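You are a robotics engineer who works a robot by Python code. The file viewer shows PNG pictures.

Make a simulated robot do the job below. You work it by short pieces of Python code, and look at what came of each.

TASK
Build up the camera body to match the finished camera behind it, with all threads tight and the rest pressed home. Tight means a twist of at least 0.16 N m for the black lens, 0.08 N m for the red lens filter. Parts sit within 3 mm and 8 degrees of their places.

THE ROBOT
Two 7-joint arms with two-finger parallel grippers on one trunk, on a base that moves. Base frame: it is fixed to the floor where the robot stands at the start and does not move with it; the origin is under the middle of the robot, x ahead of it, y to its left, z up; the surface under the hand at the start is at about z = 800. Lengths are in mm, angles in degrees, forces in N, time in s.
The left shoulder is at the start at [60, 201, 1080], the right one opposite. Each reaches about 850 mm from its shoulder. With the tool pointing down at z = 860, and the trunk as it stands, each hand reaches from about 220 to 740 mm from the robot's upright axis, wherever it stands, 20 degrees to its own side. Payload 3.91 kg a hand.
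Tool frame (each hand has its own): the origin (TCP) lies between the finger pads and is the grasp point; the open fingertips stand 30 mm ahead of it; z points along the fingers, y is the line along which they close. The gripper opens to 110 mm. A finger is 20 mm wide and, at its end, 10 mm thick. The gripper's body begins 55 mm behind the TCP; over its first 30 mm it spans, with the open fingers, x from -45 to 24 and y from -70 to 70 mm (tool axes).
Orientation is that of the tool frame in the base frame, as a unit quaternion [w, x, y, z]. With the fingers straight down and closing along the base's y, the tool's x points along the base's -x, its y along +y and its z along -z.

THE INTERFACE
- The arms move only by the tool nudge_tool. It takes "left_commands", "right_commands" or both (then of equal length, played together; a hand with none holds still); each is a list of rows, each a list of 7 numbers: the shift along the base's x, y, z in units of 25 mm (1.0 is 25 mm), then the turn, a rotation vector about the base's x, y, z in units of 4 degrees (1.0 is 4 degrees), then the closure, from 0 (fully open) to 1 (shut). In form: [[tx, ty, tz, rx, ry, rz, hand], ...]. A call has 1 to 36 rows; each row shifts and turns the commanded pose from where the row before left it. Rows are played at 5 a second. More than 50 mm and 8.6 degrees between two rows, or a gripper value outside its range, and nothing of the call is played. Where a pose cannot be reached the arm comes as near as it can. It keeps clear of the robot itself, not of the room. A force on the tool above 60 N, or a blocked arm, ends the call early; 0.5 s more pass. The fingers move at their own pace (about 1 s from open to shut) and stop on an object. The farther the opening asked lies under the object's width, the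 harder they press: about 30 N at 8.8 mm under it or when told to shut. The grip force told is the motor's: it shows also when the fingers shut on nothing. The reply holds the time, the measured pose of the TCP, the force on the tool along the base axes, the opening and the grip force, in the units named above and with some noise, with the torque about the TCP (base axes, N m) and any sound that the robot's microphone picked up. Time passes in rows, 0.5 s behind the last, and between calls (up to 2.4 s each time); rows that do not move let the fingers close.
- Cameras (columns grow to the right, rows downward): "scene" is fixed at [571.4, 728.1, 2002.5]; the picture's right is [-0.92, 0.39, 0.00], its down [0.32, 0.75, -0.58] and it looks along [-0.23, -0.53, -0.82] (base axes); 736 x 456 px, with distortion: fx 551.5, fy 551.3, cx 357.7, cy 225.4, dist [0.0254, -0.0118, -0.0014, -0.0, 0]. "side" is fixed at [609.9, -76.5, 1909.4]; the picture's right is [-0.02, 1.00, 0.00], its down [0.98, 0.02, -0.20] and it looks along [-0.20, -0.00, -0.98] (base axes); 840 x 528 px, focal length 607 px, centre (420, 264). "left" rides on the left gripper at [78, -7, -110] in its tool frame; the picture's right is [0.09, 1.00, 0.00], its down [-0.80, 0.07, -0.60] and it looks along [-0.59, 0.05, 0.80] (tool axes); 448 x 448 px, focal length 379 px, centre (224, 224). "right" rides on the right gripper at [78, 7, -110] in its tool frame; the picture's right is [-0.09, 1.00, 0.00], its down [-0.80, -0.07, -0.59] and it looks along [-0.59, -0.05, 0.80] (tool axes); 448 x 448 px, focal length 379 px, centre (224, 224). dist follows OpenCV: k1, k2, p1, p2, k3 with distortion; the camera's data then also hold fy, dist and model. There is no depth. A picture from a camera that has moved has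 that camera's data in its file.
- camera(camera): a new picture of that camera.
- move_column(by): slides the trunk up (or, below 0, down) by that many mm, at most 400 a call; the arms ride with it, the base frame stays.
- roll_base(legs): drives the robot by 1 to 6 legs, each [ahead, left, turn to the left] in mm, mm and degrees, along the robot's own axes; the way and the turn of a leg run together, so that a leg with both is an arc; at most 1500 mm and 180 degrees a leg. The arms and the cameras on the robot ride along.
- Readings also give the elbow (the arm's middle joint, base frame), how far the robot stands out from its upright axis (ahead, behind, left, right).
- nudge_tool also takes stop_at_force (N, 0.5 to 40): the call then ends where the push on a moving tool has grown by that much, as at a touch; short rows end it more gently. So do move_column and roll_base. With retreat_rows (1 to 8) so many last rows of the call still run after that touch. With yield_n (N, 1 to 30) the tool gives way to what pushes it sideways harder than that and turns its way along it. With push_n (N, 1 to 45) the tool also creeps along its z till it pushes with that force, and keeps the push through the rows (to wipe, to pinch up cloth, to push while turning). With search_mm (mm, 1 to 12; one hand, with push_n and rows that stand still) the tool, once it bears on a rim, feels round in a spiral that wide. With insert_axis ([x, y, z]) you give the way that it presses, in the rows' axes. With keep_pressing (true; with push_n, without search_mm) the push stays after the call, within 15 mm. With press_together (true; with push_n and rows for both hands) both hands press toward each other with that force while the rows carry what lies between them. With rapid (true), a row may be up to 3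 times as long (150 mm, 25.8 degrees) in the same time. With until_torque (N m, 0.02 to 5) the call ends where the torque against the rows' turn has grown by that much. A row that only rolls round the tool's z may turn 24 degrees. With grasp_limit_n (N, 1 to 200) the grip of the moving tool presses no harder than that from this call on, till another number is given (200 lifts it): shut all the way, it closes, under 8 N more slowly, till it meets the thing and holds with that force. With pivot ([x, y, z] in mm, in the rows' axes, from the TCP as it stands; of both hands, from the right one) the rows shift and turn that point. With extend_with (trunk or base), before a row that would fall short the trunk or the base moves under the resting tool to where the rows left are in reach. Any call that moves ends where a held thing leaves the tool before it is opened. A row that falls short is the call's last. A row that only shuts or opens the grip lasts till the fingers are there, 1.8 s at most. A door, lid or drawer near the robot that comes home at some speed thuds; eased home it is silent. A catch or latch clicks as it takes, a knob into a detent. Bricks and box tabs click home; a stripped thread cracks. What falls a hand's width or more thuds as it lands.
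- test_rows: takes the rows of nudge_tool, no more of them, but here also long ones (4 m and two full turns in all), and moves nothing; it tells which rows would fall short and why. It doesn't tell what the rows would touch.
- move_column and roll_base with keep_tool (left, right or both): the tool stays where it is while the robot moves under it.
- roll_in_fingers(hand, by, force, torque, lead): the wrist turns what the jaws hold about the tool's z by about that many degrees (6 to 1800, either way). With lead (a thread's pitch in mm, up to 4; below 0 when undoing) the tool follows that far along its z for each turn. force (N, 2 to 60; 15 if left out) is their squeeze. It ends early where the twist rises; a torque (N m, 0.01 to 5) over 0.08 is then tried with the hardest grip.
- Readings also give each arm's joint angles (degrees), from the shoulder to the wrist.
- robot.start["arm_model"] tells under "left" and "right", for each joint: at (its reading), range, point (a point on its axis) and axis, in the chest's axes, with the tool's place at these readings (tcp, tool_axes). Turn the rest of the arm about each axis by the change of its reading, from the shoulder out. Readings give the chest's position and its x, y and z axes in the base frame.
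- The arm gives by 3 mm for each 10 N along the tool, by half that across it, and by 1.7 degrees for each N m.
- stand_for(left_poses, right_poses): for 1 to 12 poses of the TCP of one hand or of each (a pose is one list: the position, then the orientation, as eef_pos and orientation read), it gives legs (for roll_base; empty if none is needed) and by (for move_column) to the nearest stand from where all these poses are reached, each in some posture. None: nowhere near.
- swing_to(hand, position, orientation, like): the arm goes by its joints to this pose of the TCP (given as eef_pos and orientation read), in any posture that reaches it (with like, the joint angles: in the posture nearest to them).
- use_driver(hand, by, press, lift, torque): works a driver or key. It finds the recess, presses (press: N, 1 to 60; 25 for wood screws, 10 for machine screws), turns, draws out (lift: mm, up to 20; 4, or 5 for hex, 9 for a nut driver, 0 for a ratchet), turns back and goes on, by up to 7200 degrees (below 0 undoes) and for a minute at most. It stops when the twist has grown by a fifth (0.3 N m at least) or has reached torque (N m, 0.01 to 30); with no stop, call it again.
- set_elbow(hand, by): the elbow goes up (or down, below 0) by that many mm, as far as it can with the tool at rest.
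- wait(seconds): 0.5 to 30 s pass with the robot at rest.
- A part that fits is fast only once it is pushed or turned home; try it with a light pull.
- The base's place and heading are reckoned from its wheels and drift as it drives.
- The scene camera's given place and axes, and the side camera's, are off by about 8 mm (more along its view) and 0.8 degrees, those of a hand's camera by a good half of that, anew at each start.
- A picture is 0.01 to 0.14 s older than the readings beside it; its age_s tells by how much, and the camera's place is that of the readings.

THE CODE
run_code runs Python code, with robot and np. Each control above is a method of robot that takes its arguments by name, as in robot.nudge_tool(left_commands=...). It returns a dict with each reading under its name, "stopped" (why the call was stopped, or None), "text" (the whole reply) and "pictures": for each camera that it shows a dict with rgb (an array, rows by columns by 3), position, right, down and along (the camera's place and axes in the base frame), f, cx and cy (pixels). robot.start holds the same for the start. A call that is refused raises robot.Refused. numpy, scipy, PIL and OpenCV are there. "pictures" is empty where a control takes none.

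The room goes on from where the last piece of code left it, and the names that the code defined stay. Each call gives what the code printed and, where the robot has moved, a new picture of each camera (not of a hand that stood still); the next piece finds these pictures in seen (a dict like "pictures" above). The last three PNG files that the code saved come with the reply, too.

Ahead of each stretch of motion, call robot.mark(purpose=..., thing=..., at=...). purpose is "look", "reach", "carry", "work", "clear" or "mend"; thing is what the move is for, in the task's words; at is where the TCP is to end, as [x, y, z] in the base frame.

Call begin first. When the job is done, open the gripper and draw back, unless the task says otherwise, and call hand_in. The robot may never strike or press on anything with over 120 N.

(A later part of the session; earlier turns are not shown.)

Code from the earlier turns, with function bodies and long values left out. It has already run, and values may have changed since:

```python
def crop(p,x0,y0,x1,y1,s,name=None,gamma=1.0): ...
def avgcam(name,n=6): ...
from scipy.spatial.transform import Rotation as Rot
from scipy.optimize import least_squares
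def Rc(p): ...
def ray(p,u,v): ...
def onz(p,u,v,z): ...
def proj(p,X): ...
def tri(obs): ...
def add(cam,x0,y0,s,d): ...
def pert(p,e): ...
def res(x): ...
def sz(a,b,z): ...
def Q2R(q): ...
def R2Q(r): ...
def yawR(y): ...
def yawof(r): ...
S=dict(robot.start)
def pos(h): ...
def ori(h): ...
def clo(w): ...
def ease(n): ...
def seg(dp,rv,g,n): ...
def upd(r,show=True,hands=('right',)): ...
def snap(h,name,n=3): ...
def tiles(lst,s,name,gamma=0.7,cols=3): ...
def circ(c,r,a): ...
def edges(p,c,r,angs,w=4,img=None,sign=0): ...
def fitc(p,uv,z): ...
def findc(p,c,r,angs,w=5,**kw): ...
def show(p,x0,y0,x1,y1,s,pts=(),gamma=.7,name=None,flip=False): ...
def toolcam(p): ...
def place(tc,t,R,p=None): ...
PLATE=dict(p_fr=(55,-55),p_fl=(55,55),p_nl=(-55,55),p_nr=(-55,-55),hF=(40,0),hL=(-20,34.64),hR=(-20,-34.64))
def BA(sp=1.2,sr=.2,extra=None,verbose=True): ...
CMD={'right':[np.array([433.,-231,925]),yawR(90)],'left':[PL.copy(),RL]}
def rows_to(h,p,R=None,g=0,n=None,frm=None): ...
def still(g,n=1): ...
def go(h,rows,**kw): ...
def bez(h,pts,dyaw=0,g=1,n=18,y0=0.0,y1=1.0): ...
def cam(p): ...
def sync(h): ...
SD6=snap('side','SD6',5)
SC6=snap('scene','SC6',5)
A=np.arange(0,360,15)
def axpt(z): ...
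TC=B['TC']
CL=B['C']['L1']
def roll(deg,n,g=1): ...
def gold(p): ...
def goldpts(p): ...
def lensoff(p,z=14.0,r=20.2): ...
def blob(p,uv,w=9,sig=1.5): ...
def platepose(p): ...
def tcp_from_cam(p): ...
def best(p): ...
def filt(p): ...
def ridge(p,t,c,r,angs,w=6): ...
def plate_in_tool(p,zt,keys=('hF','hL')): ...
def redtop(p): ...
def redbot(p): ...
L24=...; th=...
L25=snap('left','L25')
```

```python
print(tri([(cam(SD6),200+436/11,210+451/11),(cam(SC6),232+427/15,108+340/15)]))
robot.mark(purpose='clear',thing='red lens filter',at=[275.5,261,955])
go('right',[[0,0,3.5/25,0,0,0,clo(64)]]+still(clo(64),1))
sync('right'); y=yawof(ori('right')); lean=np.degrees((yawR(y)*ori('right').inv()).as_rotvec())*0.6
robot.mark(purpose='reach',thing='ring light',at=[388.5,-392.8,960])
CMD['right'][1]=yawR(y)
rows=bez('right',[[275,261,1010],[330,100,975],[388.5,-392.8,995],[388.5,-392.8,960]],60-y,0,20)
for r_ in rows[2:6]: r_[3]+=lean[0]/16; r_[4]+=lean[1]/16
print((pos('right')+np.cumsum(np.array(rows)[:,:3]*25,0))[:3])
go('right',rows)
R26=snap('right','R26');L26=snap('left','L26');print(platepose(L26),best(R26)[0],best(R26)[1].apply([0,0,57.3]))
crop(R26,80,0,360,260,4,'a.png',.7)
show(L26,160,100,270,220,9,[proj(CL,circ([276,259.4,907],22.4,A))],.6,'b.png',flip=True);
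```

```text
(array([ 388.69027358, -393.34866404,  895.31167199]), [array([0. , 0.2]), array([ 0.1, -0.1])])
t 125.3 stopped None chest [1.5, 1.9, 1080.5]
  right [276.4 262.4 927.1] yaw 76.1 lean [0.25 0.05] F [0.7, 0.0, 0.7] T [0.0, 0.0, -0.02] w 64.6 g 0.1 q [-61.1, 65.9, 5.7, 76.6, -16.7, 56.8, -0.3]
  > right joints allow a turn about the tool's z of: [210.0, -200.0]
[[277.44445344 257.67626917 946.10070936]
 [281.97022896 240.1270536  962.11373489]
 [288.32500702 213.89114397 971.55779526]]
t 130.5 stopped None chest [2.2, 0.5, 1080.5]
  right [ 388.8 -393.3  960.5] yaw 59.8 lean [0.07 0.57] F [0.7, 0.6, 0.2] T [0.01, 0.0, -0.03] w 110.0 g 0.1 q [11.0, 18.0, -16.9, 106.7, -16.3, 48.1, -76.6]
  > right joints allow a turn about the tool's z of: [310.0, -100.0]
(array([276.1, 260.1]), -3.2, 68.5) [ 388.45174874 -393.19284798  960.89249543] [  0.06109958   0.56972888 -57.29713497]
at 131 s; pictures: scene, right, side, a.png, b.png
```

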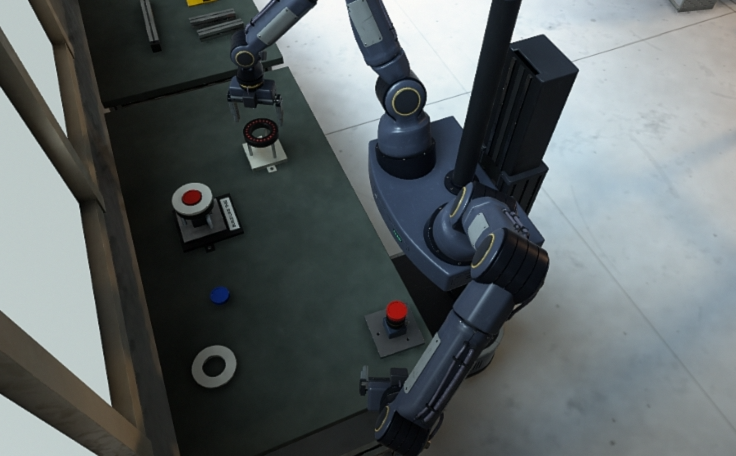

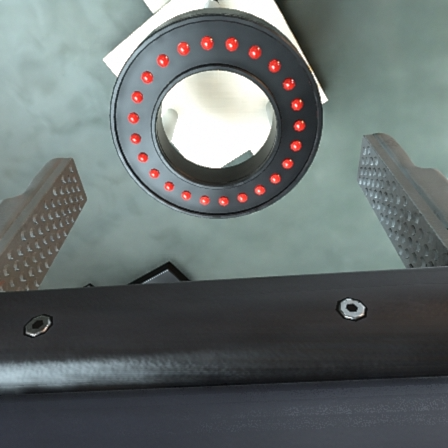

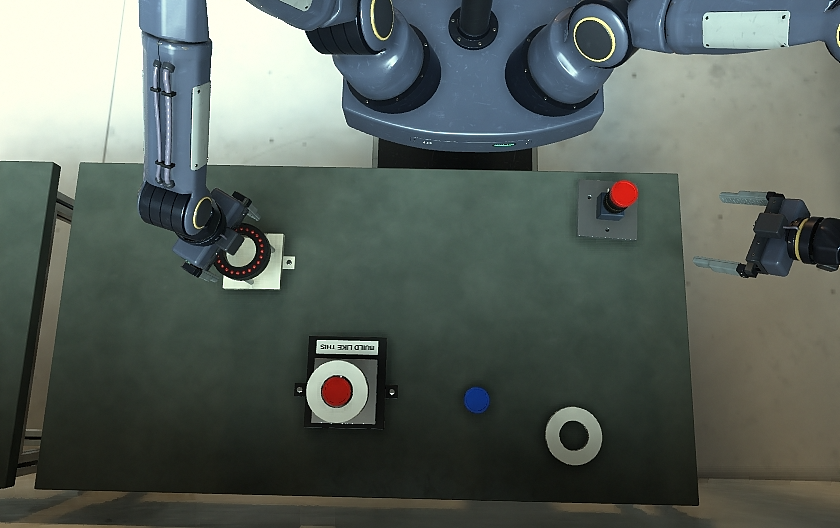

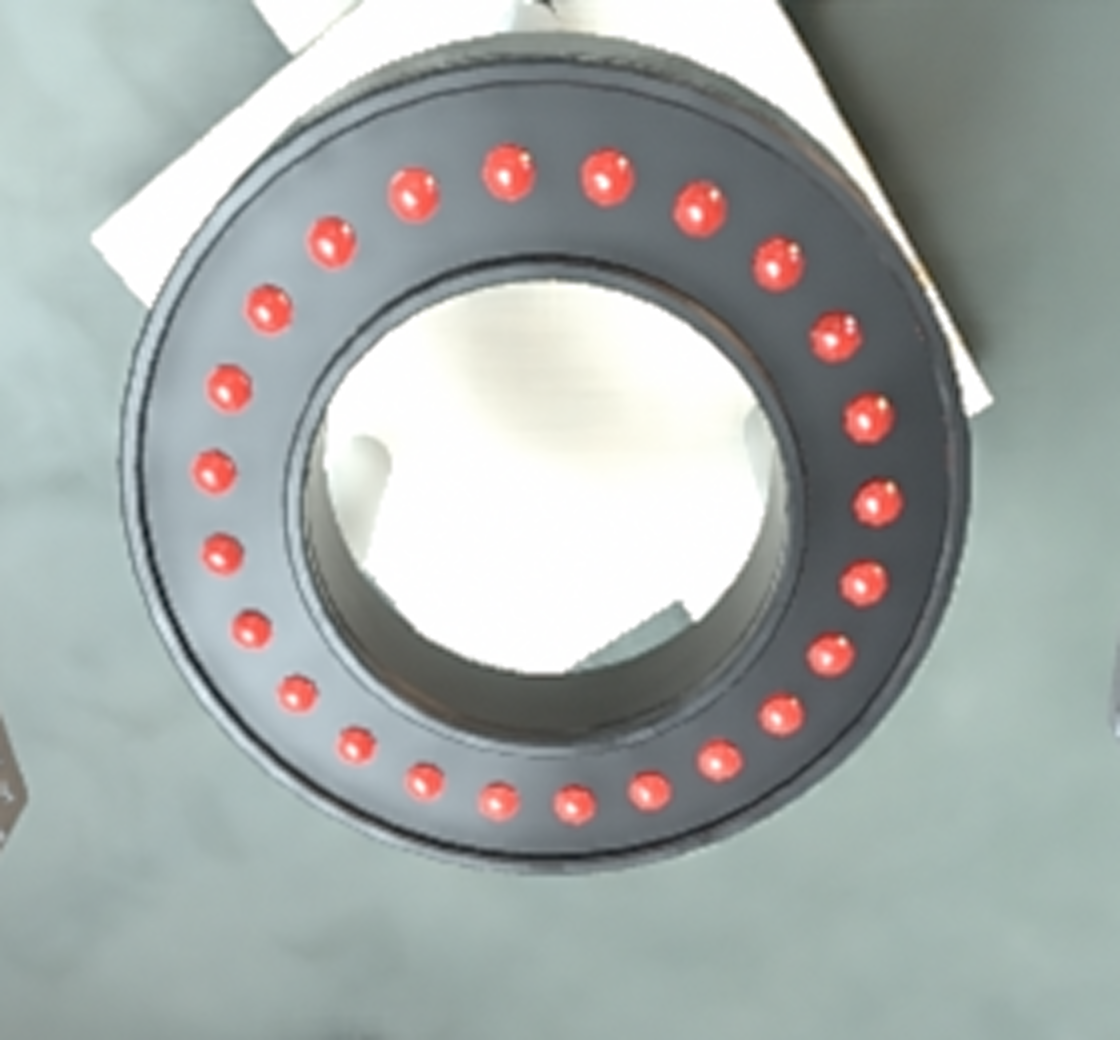

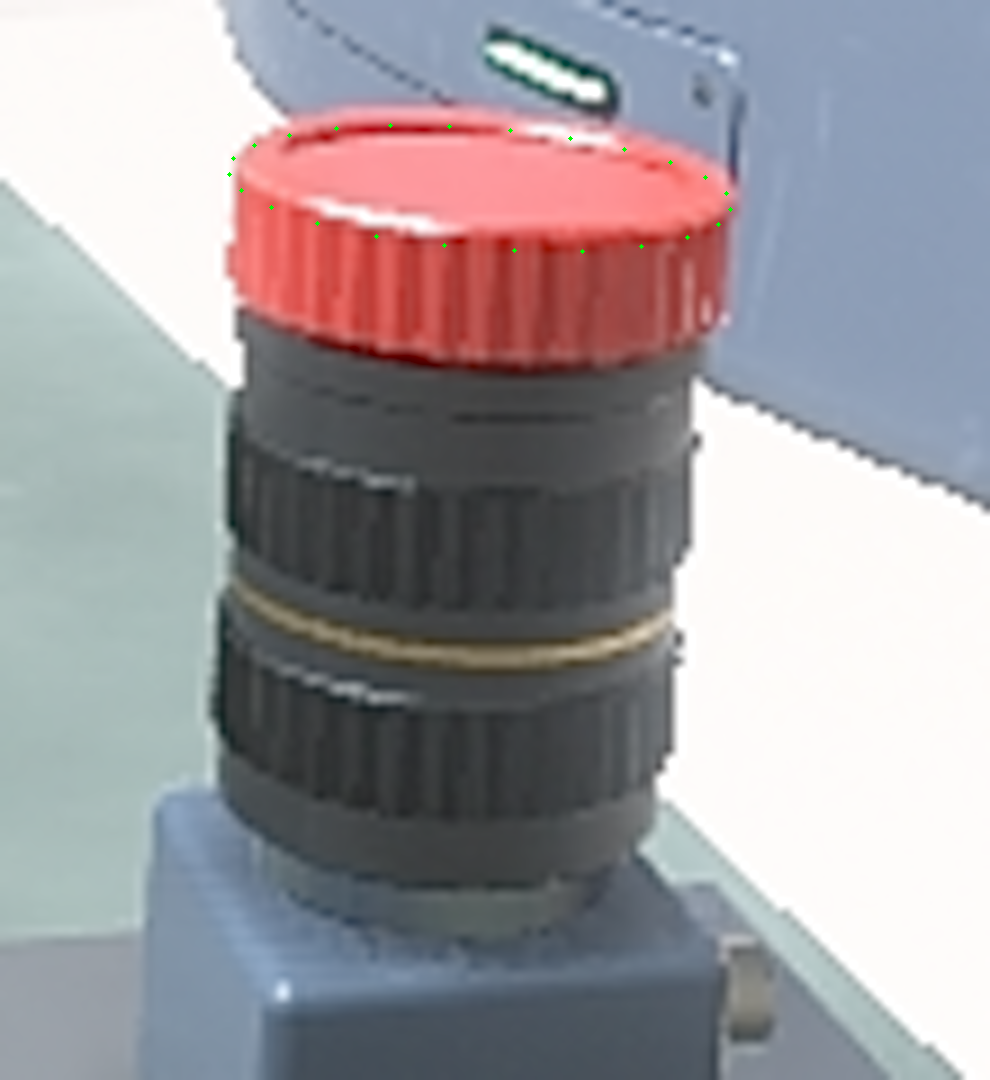

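```python
from scipy import ndimage as ndi
def leds(p,amin=25,amax=500):
    im=p['rgb']; m=ndi.binary_fill_holes((im[...,0]-im[...,1])>45); lab,n=ndi.label(m); out=[]
    for i in range(1,n+1):
        yy,xx=np.nonzero(lab==i)
        if amin<len(xx)<amax and 0.6<(np.ptp(xx)+1)/(np.ptp(yy)+1)<1.6: out.append((xx.mean()+.5,yy.mean()+.5))
    return np.array(out)
def ringpose(p,z0,r=38.0):
    t=TC[p['cam']]; uv=leds(p); Y=np.array([onz(t,u,v,z0) for u,v in uv]); c,rr,_=fitc(t,uv,z0)
    ok=abs(np.linalg.norm(Y[:,:2]-c[:2],axis=1)-rr)<1.5; uv=uv[ok];Y=Y[ok]
    an=np.degrees(np.arctan2(Y[:,1]-c[1],Y[:,0]-c[0])); ph=np.degrees(np.angle(np.exp(1j*np.radians(an*24)).mean()))/24; k=np.round((an-ph)/15)*15
    M=circ([0,0,0],r,k)
    s=least_squares(lambda x:(proj(t,x[:3]+Rot.from_rotvec(np.radians(x[3:])).apply(M))-uv).ravel(),np.r_[c,0,0,ph],loss='soft_l1',f_scale=.3)
    print('ring in tool',s.x.round(2),'n',len(uv),'rms',s.fun.std().round(2),'r at z0',round(rr,2)); return s.x
sd=cam(SD6);print('LED r from side',fitc(sd,[(200+a/11,210+b/11) for a,b in((457,208),(684,457),(415,693),(188,445),(625,282),(245,617),(275,275),(597,625))],895.3))
x=ringpose(R26,65.5)
bp,bR=best(R26);print(bp+bR.apply(x[:3]))
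c26=cam(R26);findc(c26,[388.7,-393.3,895.3],48.5,np.arange(-20,141,10),4,sign=1)
print([onz(c26,80+a/4,b/4,812.3).round(1) for a,b in((91,238),(993,402),(680,600))])
show(R26,80,0,360,260,4,[proj(c26,circ([388.7,-393.3,895.3-18],28,np.arange(0,121,10)))]+[proj(c26,circ(circ([388.7,-393.3,812.3],40,np.array([a]))[0],4,A[::2])) for a in(0,120,240)],name='a.png');
```

```text
LED r from side (array([ 387.9041664, -393.4544918,  895.3      ]), np.float64(38.4509199099051), np.float64(0.020476955945550657))
ring in tool [ 9.700e-01 -8.600e-01  6.452e+01 -1.000e-02  5.200e-01 -9.000e-02] n 24 rms 0.08 r at z0 38.15
[ 388.77742275 -393.82031359  896.35994522]
circle [ 388.32 -393.41  895.3 ] 48.25 0.25
[array([ 441. , -445.1,  812.3]), array([ 337.7, -341.6,  812.3]), array([ 399.2, -341.3,  812.3])]
at 131 s; pictures: a.png
```

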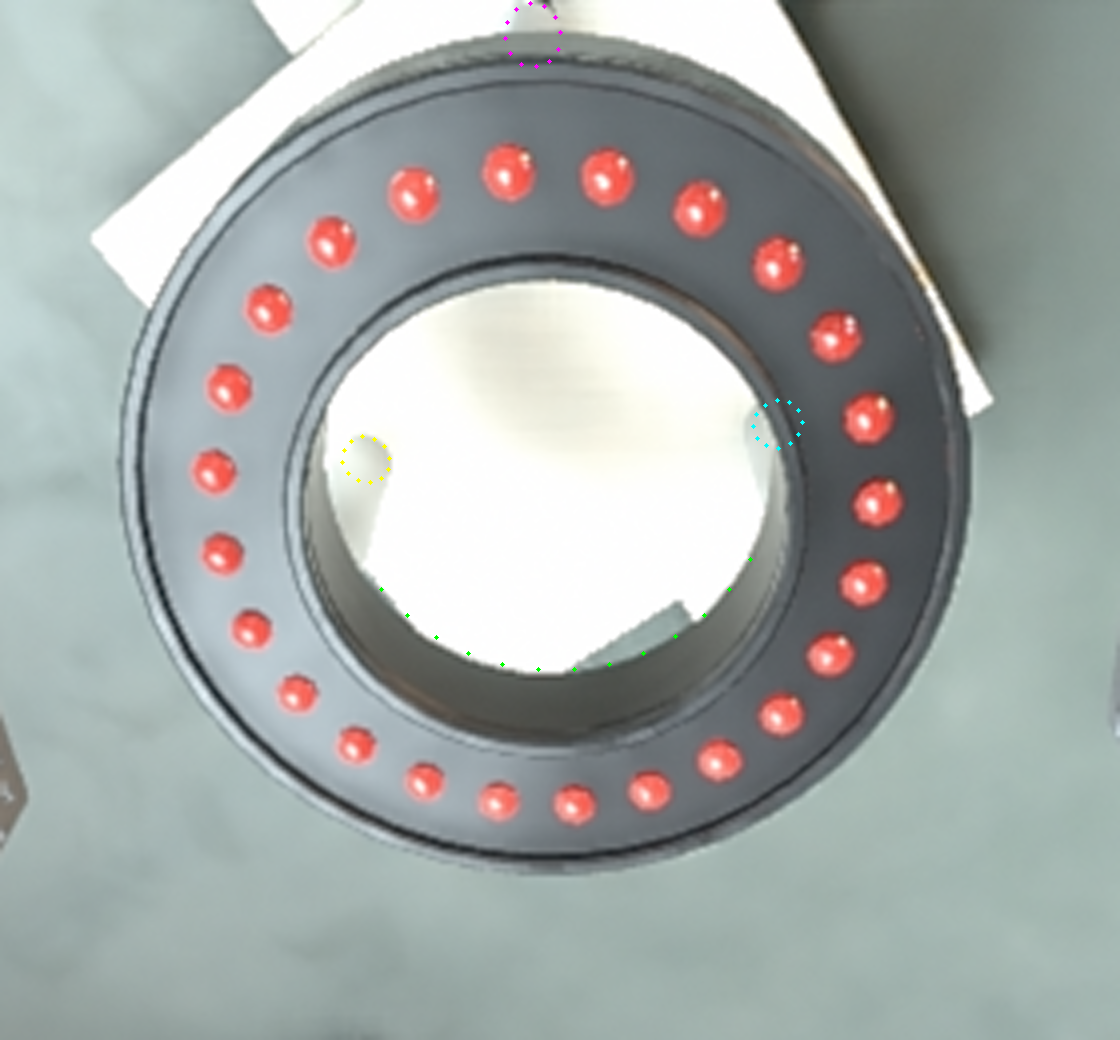

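```python
np.set_printoptions(suppress=True)
CMD['right']=[np.array([388.5,-393.0,960.3]),bR]
robot.mark(purpose='reach',thing='ring light',at=[388.7,-393.7,904.5])
go('right',rows_to('right',[388.7,-393.7,904.5],yawR(60),0,5)+still(1,3))
R27=snap('right','R27');x27=ringpose(R27,8.5)
if abs(S['right_gripper_width']-95)<3 and abs(x27[0])<3:
    robot.mark(purpose='carry',thing='ring light',at=[276,260,905])
    go('right',rows_to('right',[388.7,-393.7,924.5],None,1,4),stop_at_force=15)
    R28=snap('right','R28');x28=ringpose(R28,8.5)
SC28=snap('scene','SC28');crop(SC28,222,98,307,180,12,'a.png',.6);
```

```text
t 133.2 stopped None chest [2.4, 0.4, 1080.7]
  right [ 388.1 -394.7  904.1] yaw 60.3 lean [ 0.12 -0.2 ] F [0.2, 0.2, -0.1] T [0.03, 0.02, -0.01] w 97.0 g 29.8 q [12.4, 25.7, -19.1, 108.6, -15.3, 37.8, -78.0]
  > left_mean force: [-0.08, 0.13, -0.11]
  > right_mean force: [-0.13, 0.01, 0.16]
  > right joints allow a turn about the tool's z of: [310.0, -110.0]
ring in tool [-1.45 -0.09  8.13 -0.31 -0.45  0.34] n 21 rms 0.13 r at z0 38.19
t 134.4 stopped None chest [2.3, 0.4, 1080.7]
  right [ 387.2 -394.5  923.6] yaw 60.3 lean [ 0.12 -0.2 ] F [-0.2, -0.3, -0.7] T [-0.01, 0.01, 0.01] w 97.0 g 29.9 q [11.2, 22.9, -19.2, 108.4, -15.8, 41.0, -77.5]
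  > right joints allow a turn about the tool's z of: [310.0, -110.0]
ring in tool [-1.46 -0.1   8.15 -0.32 -0.44  0.34] n 21 rms 0.11 r at z0 38.18
at 134 s; pictures: scene, right, side, a.png
```

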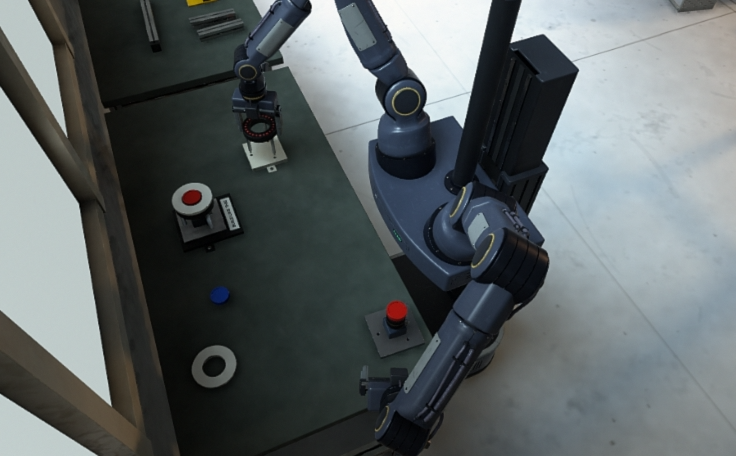

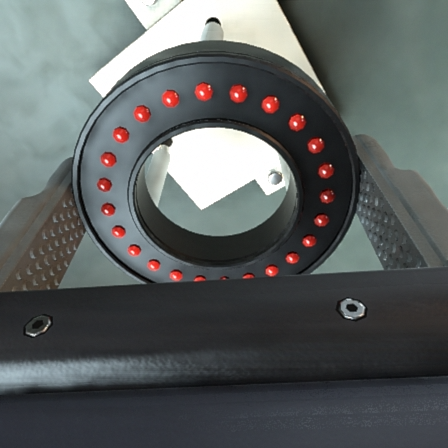

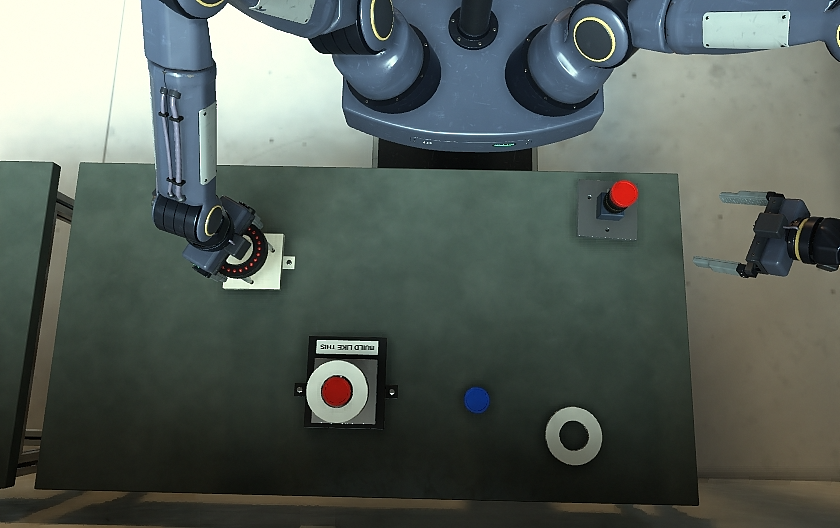

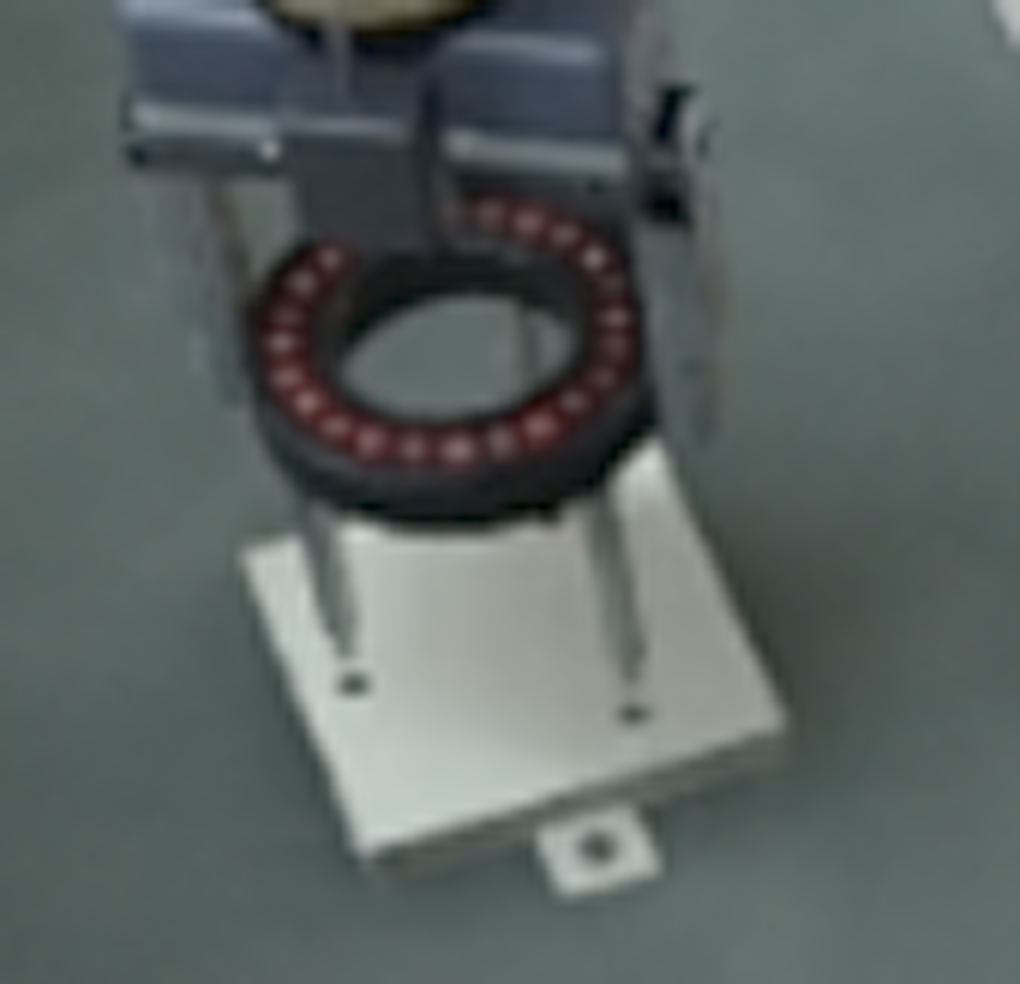

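```python
CMD['right']=[np.array([387.9,-394.8,924.]),yawR(60.3)]
rows=bez('right',[[388,-390,960],[350,-50,960],[300,120,1075],[275.2,258.8,1045],[275.2,258.8,1010]],-3.05,1,30)
W=np.array([387.9,-394.8,924.])+np.cumsum(np.array(rows)[:,:3]*25,0); print([(int(np.hypot(w[0]-275,w[1]-259)),int(w[2])) for w in W[-10:]])
print(robot.test_rows(right_commands=rows)['text'])
assert all(w[2]>1016 for w in W if 8<np.hypot(w[0]-275,w[1]-259)<90)
go('right',rows)
R29=snap('right','R29');L29=snap('left','L29');x29=ringpose(R29,8.5);print(platepose(L29),best(R29)[0])
crop(R29,110,0,330,200,5,'a.png',.7)
show(L29,130,100,300,260,6,[],.6,'b.png',flip=True);
```

```text
[(167, 1027), (142, 1030), (117, 1033), (94, 1035), (73, 1035), (52, 1035), (34, 1032), (18, 1028), (5, 1020), (0, 1010)]
every row is in reach
t 141.5 stopped None chest [0.8, 1.4, 1079.6]
  right [ 275.7  259.3 1009. ] yaw 57.2 lean [ 0.16 -0.3 ] F [-0.2, 0.1, -2.0] T [-0.03, 0.0, 0.04] w 97.0 g 30.1 q [-64.5, 58.7, 2.5, 72.7, -11.3, 67.6, 14.9]
  > right joints allow a turn about the tool's z of: [180.0, -210.0]
ring in tool [-1.57 -0.15  8.23 -0.24 -0.32  0.31] n 21 rms 0.18 r at z0 38.14
(array([275.8, 259.4]), -3.1, 68.6) [ 275.85291525  258.36649313 1008.5926105 ]
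at 142 s; pictures: scene, right, side, a.png, b.png
```

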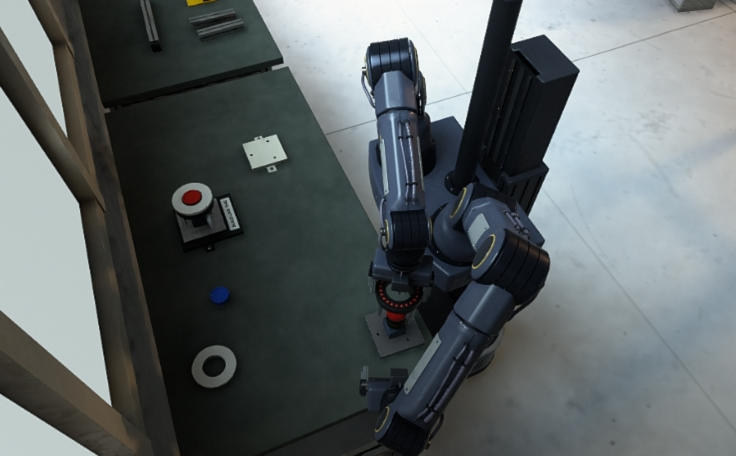

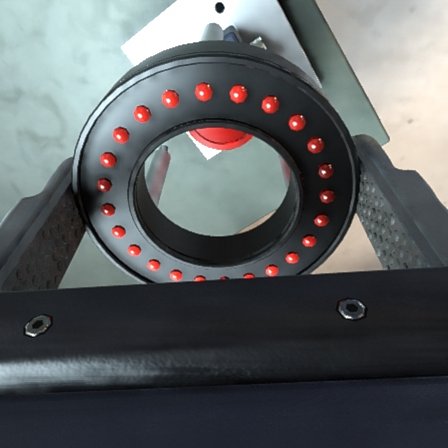

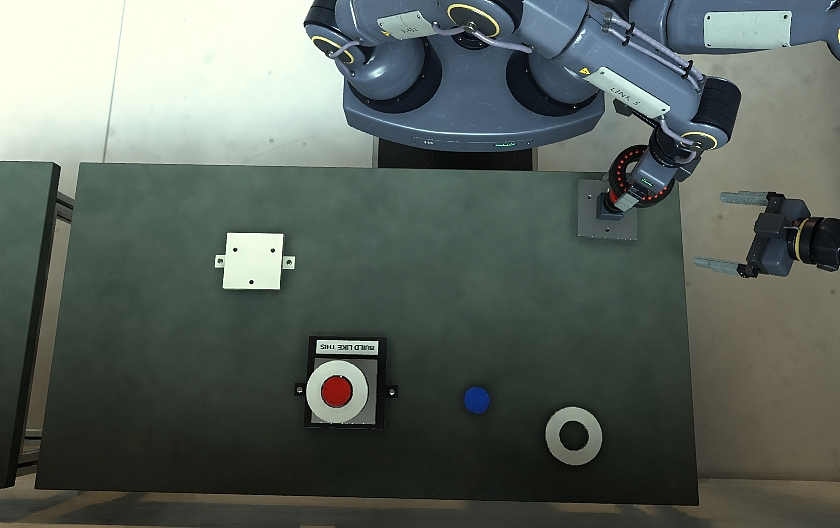

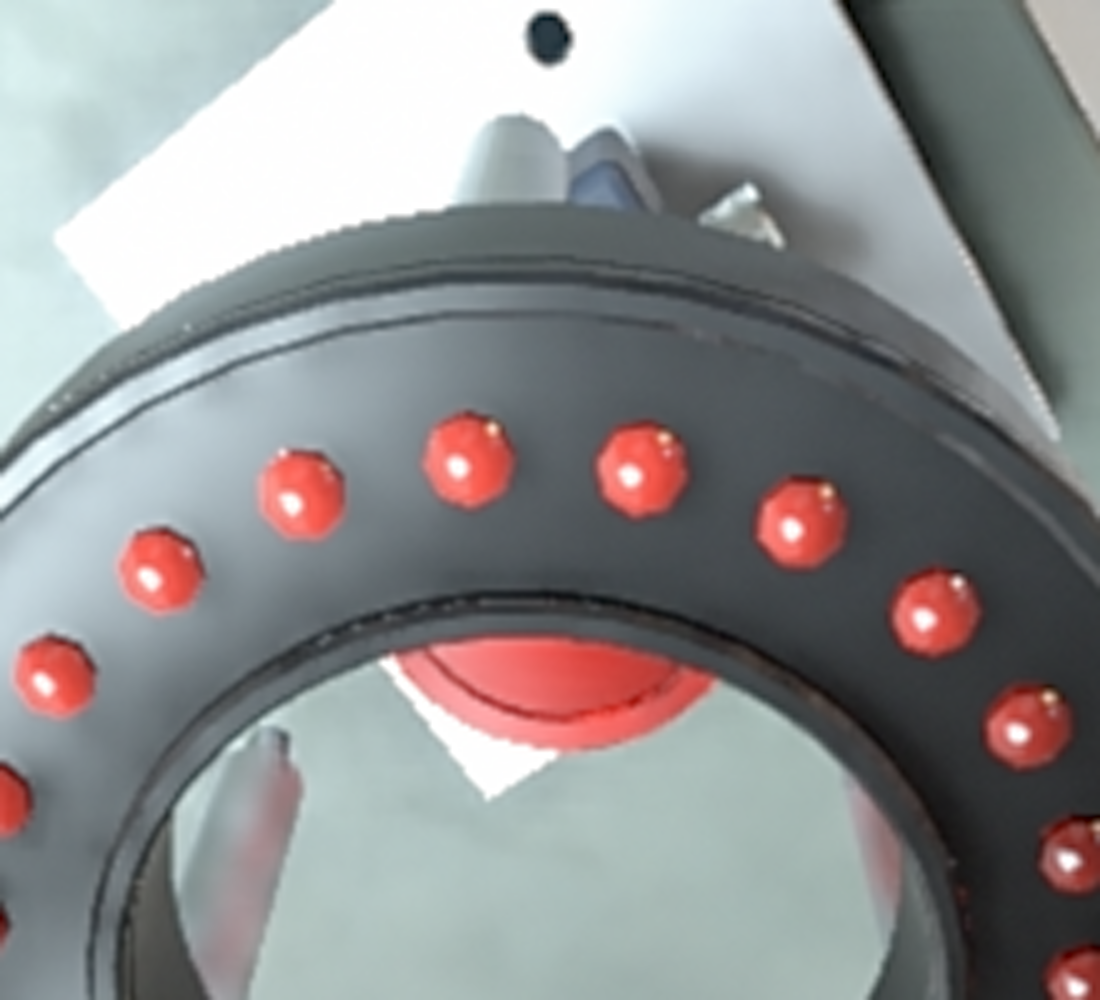

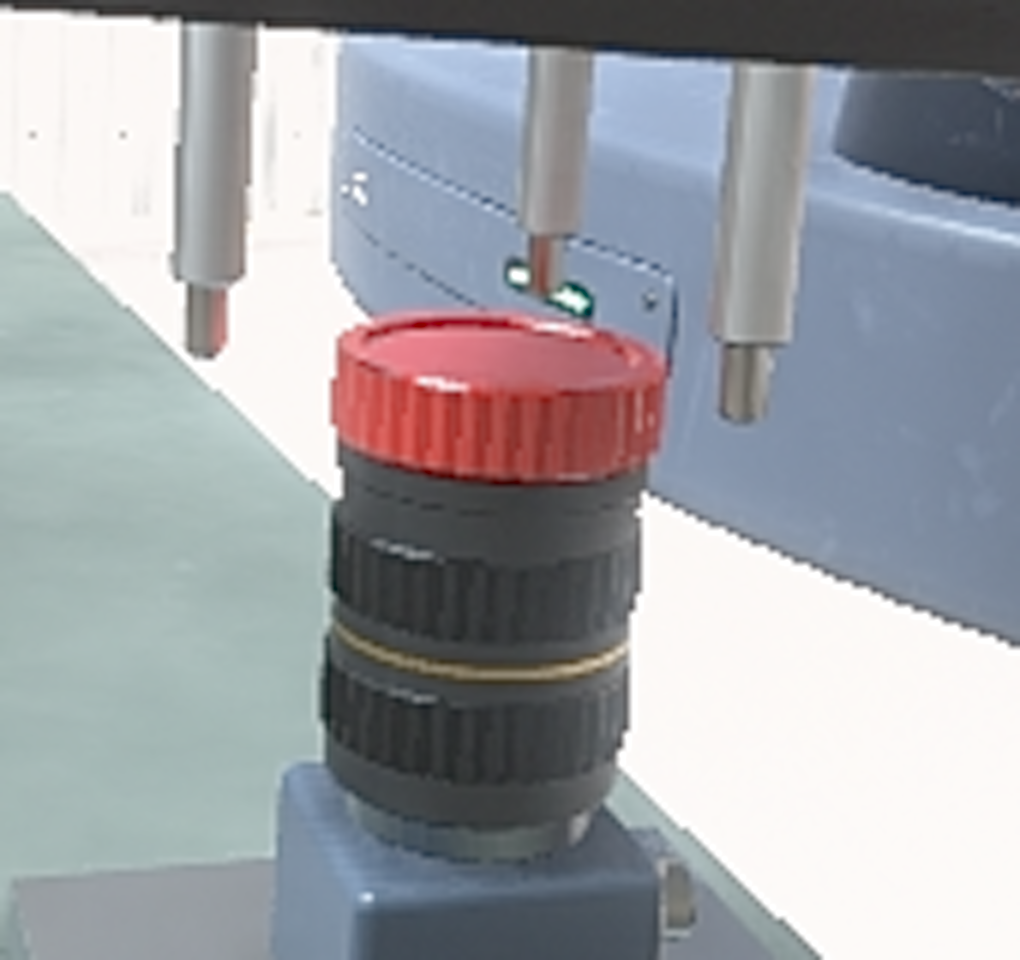

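```python
def plate_fit(p,obs,z=None):
    bp,bR=best(p); c=place(TC[p['cam']],bp,bR,p)
    def pts(x): return [np.r_[x[:2],x[3] if z is None else z]+Rot.from_euler('z',x[2],degrees=True).apply([*np.array(PLATE[k])*(0.991 if k[0]=='p' else .997),0]) for k in obs]
    s=least_squares(lambda x:(proj(c,pts(x))-list(obs.values())).ravel(),[276,260,-3,811.]); print('plate',s.x.round(2),s.fun.round(1)); return s.x
def ring_base(p,x,d=93):
    bp,bR=best(p); Rr=bR*Rot.from_rotvec(np.radians(x[3:])); tip=bp+bR.apply(x[:3])+Rr.apply([0,0,d]); print('peg centre',tip.round(2),'yaw',round(yawof(Rr)-60,2),'lean',Rr.apply([0,0,57.3])[:2].round(2)); return tip,yawof(Rr)-60
pf=plate_fit(R29,{k:(110+a/5,b/5) for k,(a,b) in dict(hR=(549,39),p_fr=(54,238),p_fl=(488,800),p_nl=(1059,441)).items()})
tip,ry=ring_base(R29,(x28+x29)/2)
d=pf[:2]-tip[:2];print(d,pf[2]-ry)
assert np.linalg.norm(d)<3 and abs(pf[2]-ry)<1.5
go('right',rows_to('right',np.r_[CMD['right'][0][:2]+d*.7,916],Rot.from_euler('z',(pf[2]-ry)*.7,degrees=True)*CMD['right'][1],1,9))
R30=snap('right','R30');L30=snap('left','L30');x30=ringpose(R30,8.5);ring_base(R30,x30)
crop(R30,80,0,340,220,4,'a.png',.7)
show(L30,130,20,300,130,7,[],.7,'b.png',flip=True);
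```

```text
plate [277.02 261.39  -3.38 810.82] [-0.   0.2 -0.1 -0.  -0.  -0.2  0.2 -0. ]
peg centre [276.9  259.79 907.4 ] yaw -3.08 lean [0.07 0.16]
[0.12090485 1.5994385 ] -0.3019576504976662
t 143.8 stopped None chest [0.8, 1.5, 1079.6]
  right [275.5 260.2 915.9] yaw 56.9 lean [ 0.02 -0.51] F [-0.1, 0.6, -1.1] T [0.0, 0.02, -0.01] w 97.0 g 29.4 q [-63.6, 67.0, 1.5, 76.9, -12.4, 55.3, 16.4]
  > right joints allow a turn about the tool's z of: [190.0, -210.0]
ring in tool [-1.49 -0.11  8.09 -0.24 -0.31  0.3 ] n 21 rms 0.18 r at z0 38.19
peg centre [276.62 260.88 814.29] yaw -3.49 lean [ 0.01 -0.09]
at 144 s; pictures: scene, right, side, a.png, b.png
```

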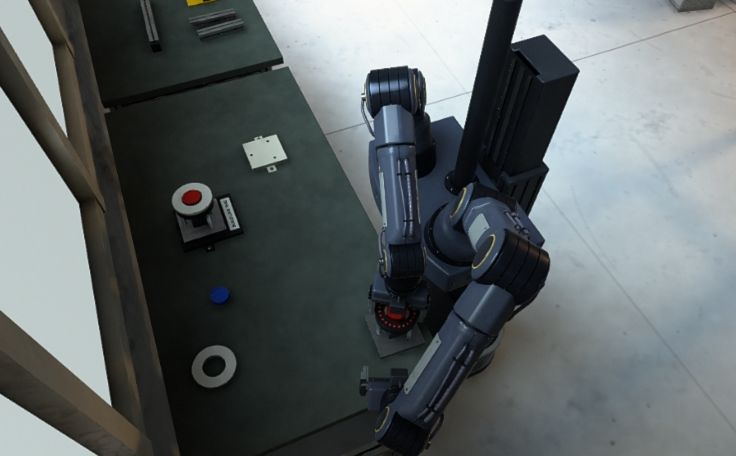

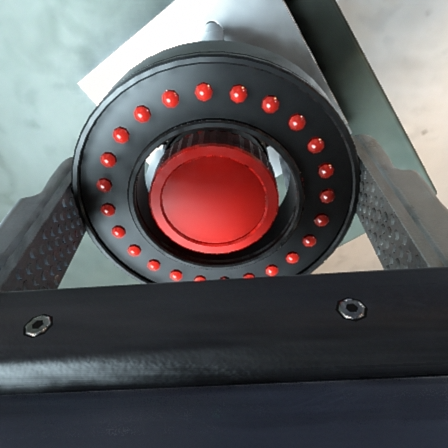

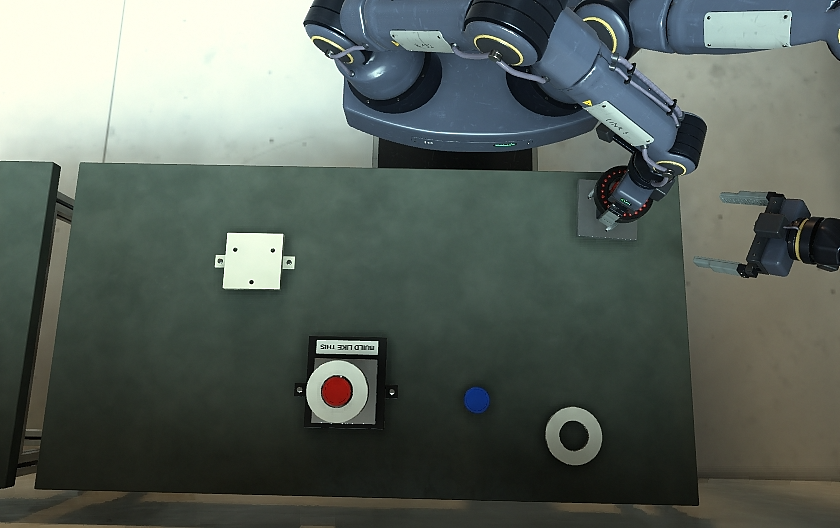

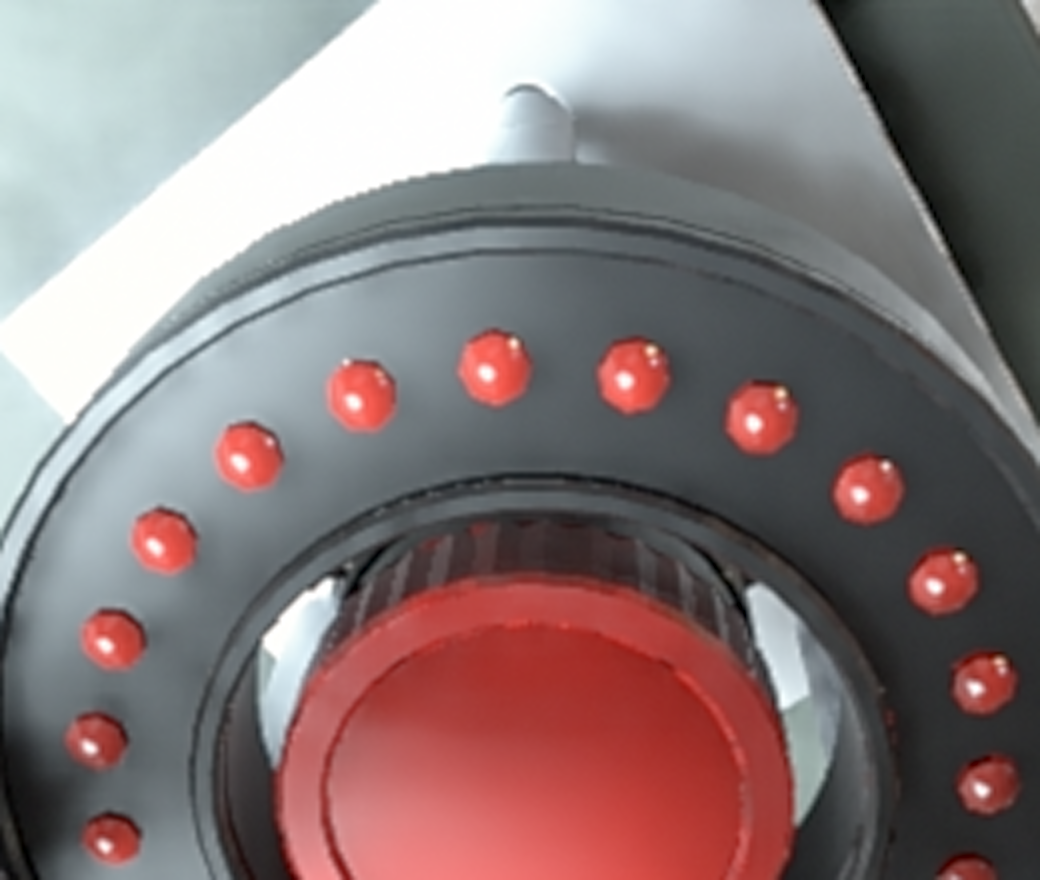

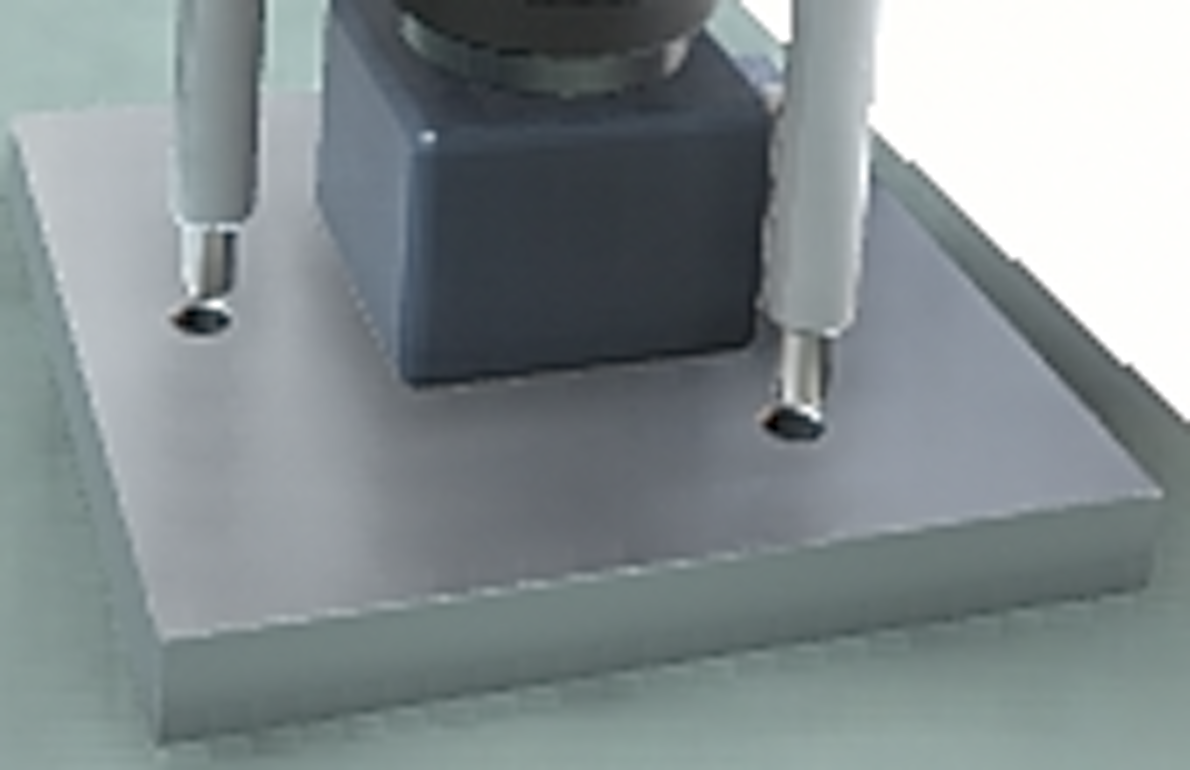

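```python
robot.mark(purpose='work',thing='ring light',at=[275.9,260,903])
go('right',[[0.45/25,-0.2/25,-1.5/25,0,0,0,1]]+[[0,0,-1.5/25,0,0,0,1]]*12,stop_at_force=12)
R31=snap('right','R31');L31=snap('left','L31');x31=ringpose(R31,8.5)
show(L31,130,20,300,130,7,[],.7,'b.png',flip=True);
```

```text
t 146.4 stopped stopped in row 11 (right hand): the force on the tool changed by as much as was asked; the commanded pose now lies on the row's line, as far along as the tool got chest [0.7, 1.5, 1079.4]
  right [275.1 261.2 906.1] yaw 56.7 lean [ 0.17 -0.56] F [-0.6, 0.1, -1.3] T [-0.09, 0.05, 0.02] w 97.0 g 29.7 q [-63.5, 68.0, 1.4, 76.7, -12.5, 54.5, 16.4]
  > right joints allow a turn about the tool's z of: [190.0, -220.0]
  > stopped in row 11 (right hand): the force on the tool changed by as much as was asked; the commanded pose now lies on the row's line, as far along as the tool got
ring in tool [-1.44 -0.1   8.01 -0.25  0.12  0.17] n 21 rms 0.2 r at z0 38.15
at 146 s; pictures: scene, right, side, b.png
```

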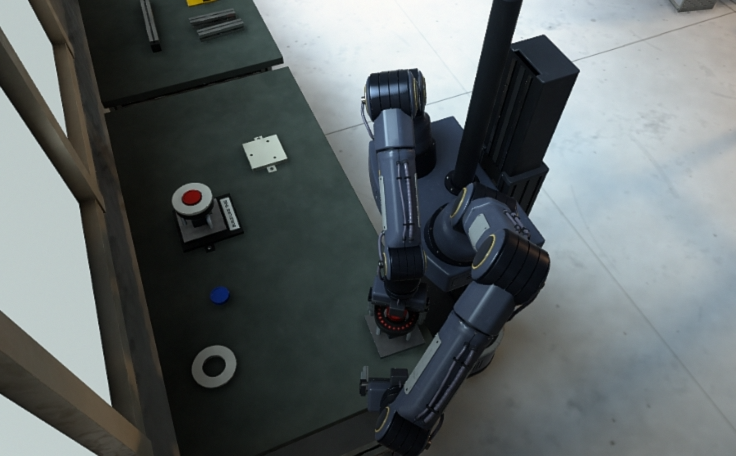

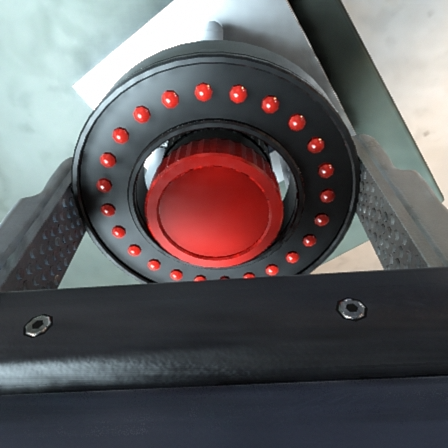

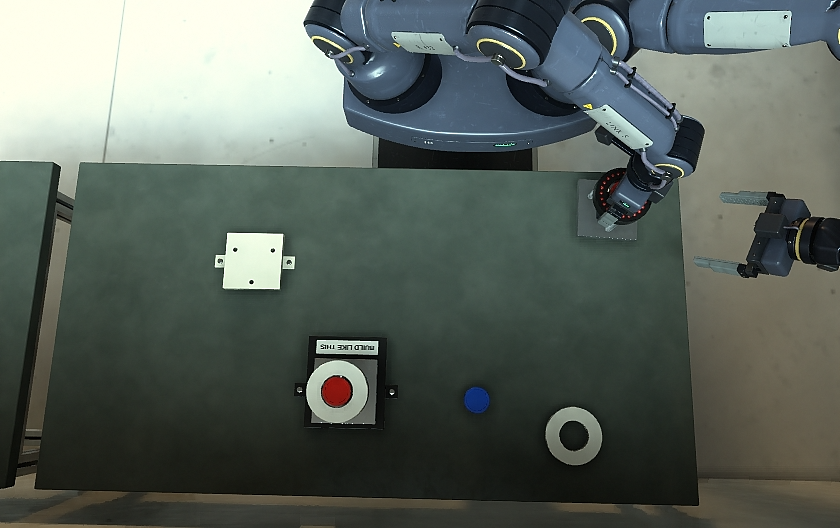

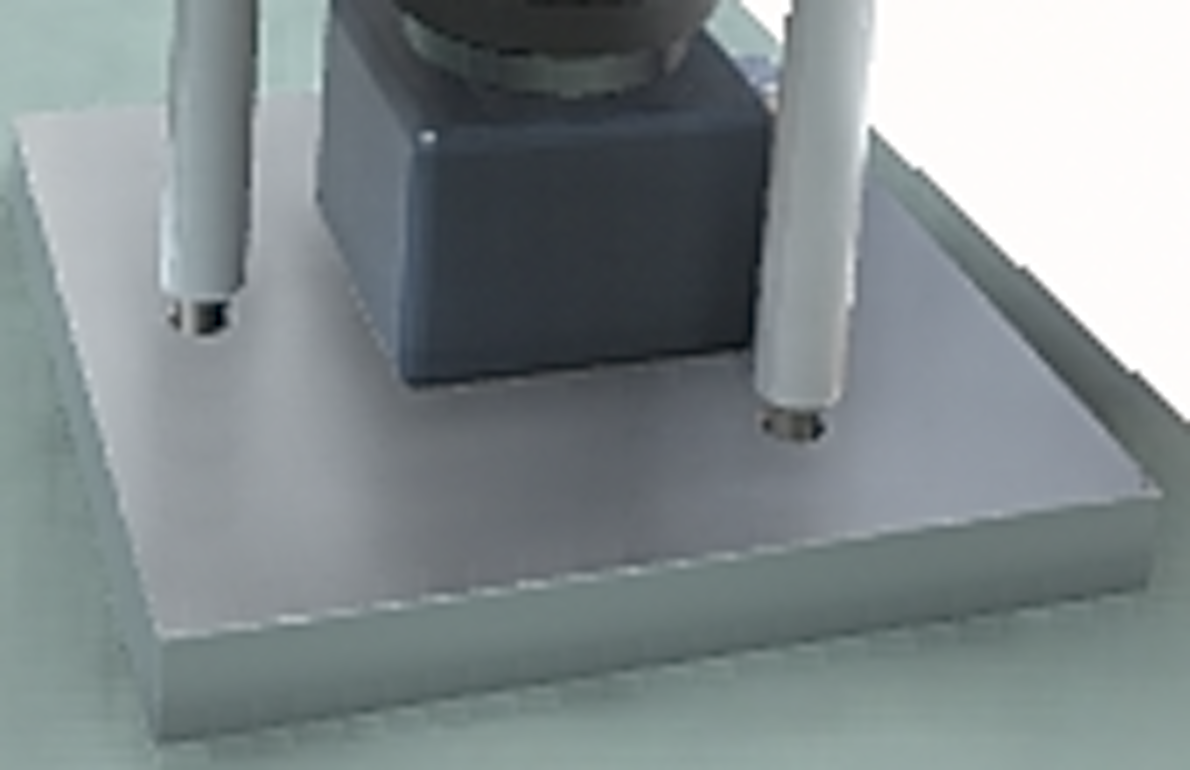

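```python
go('right',[[0,0,-2/25,0,0,0,1]]*2+[[0,0,-1.25/25,0,0,0,1]]*9+still(1,2),stop_at_force=32)
R32=snap('right','R32');L32=snap('left','L32');x32=ringpose(R32,6)
show(L32,130,20,300,130,7,[],.7,'b.png',flip=True);
```

```text
t 149.2 stopped None chest [1.8, 1.3, 1080.6]
  right [276.4 261.  901.5] yaw 56.6 lean [ 0.42 -0.29] F [-0.4, -3.9, 20.2] T [-0.11, -0.13, -0.14] w 96.9 g 29.2 q [-63.6, 68.6, 1.1, 76.7, -12.7, 53.7, 16.8]
  > left_mean force: [-0.33, 0.09, 0.16]
  > right_mean force: [-0.42, -3.15, 19.34]
  > right joints allow a turn about the tool's z of: [190.0, -220.0]
  > heard: snap
ring in tool [-1.14 -0.12  7.59 -0.57  0.81 -0.17] n 21 rms 0.21 r at z0 37.29
at 149 s; pictures: scene, right, side, b.png
```

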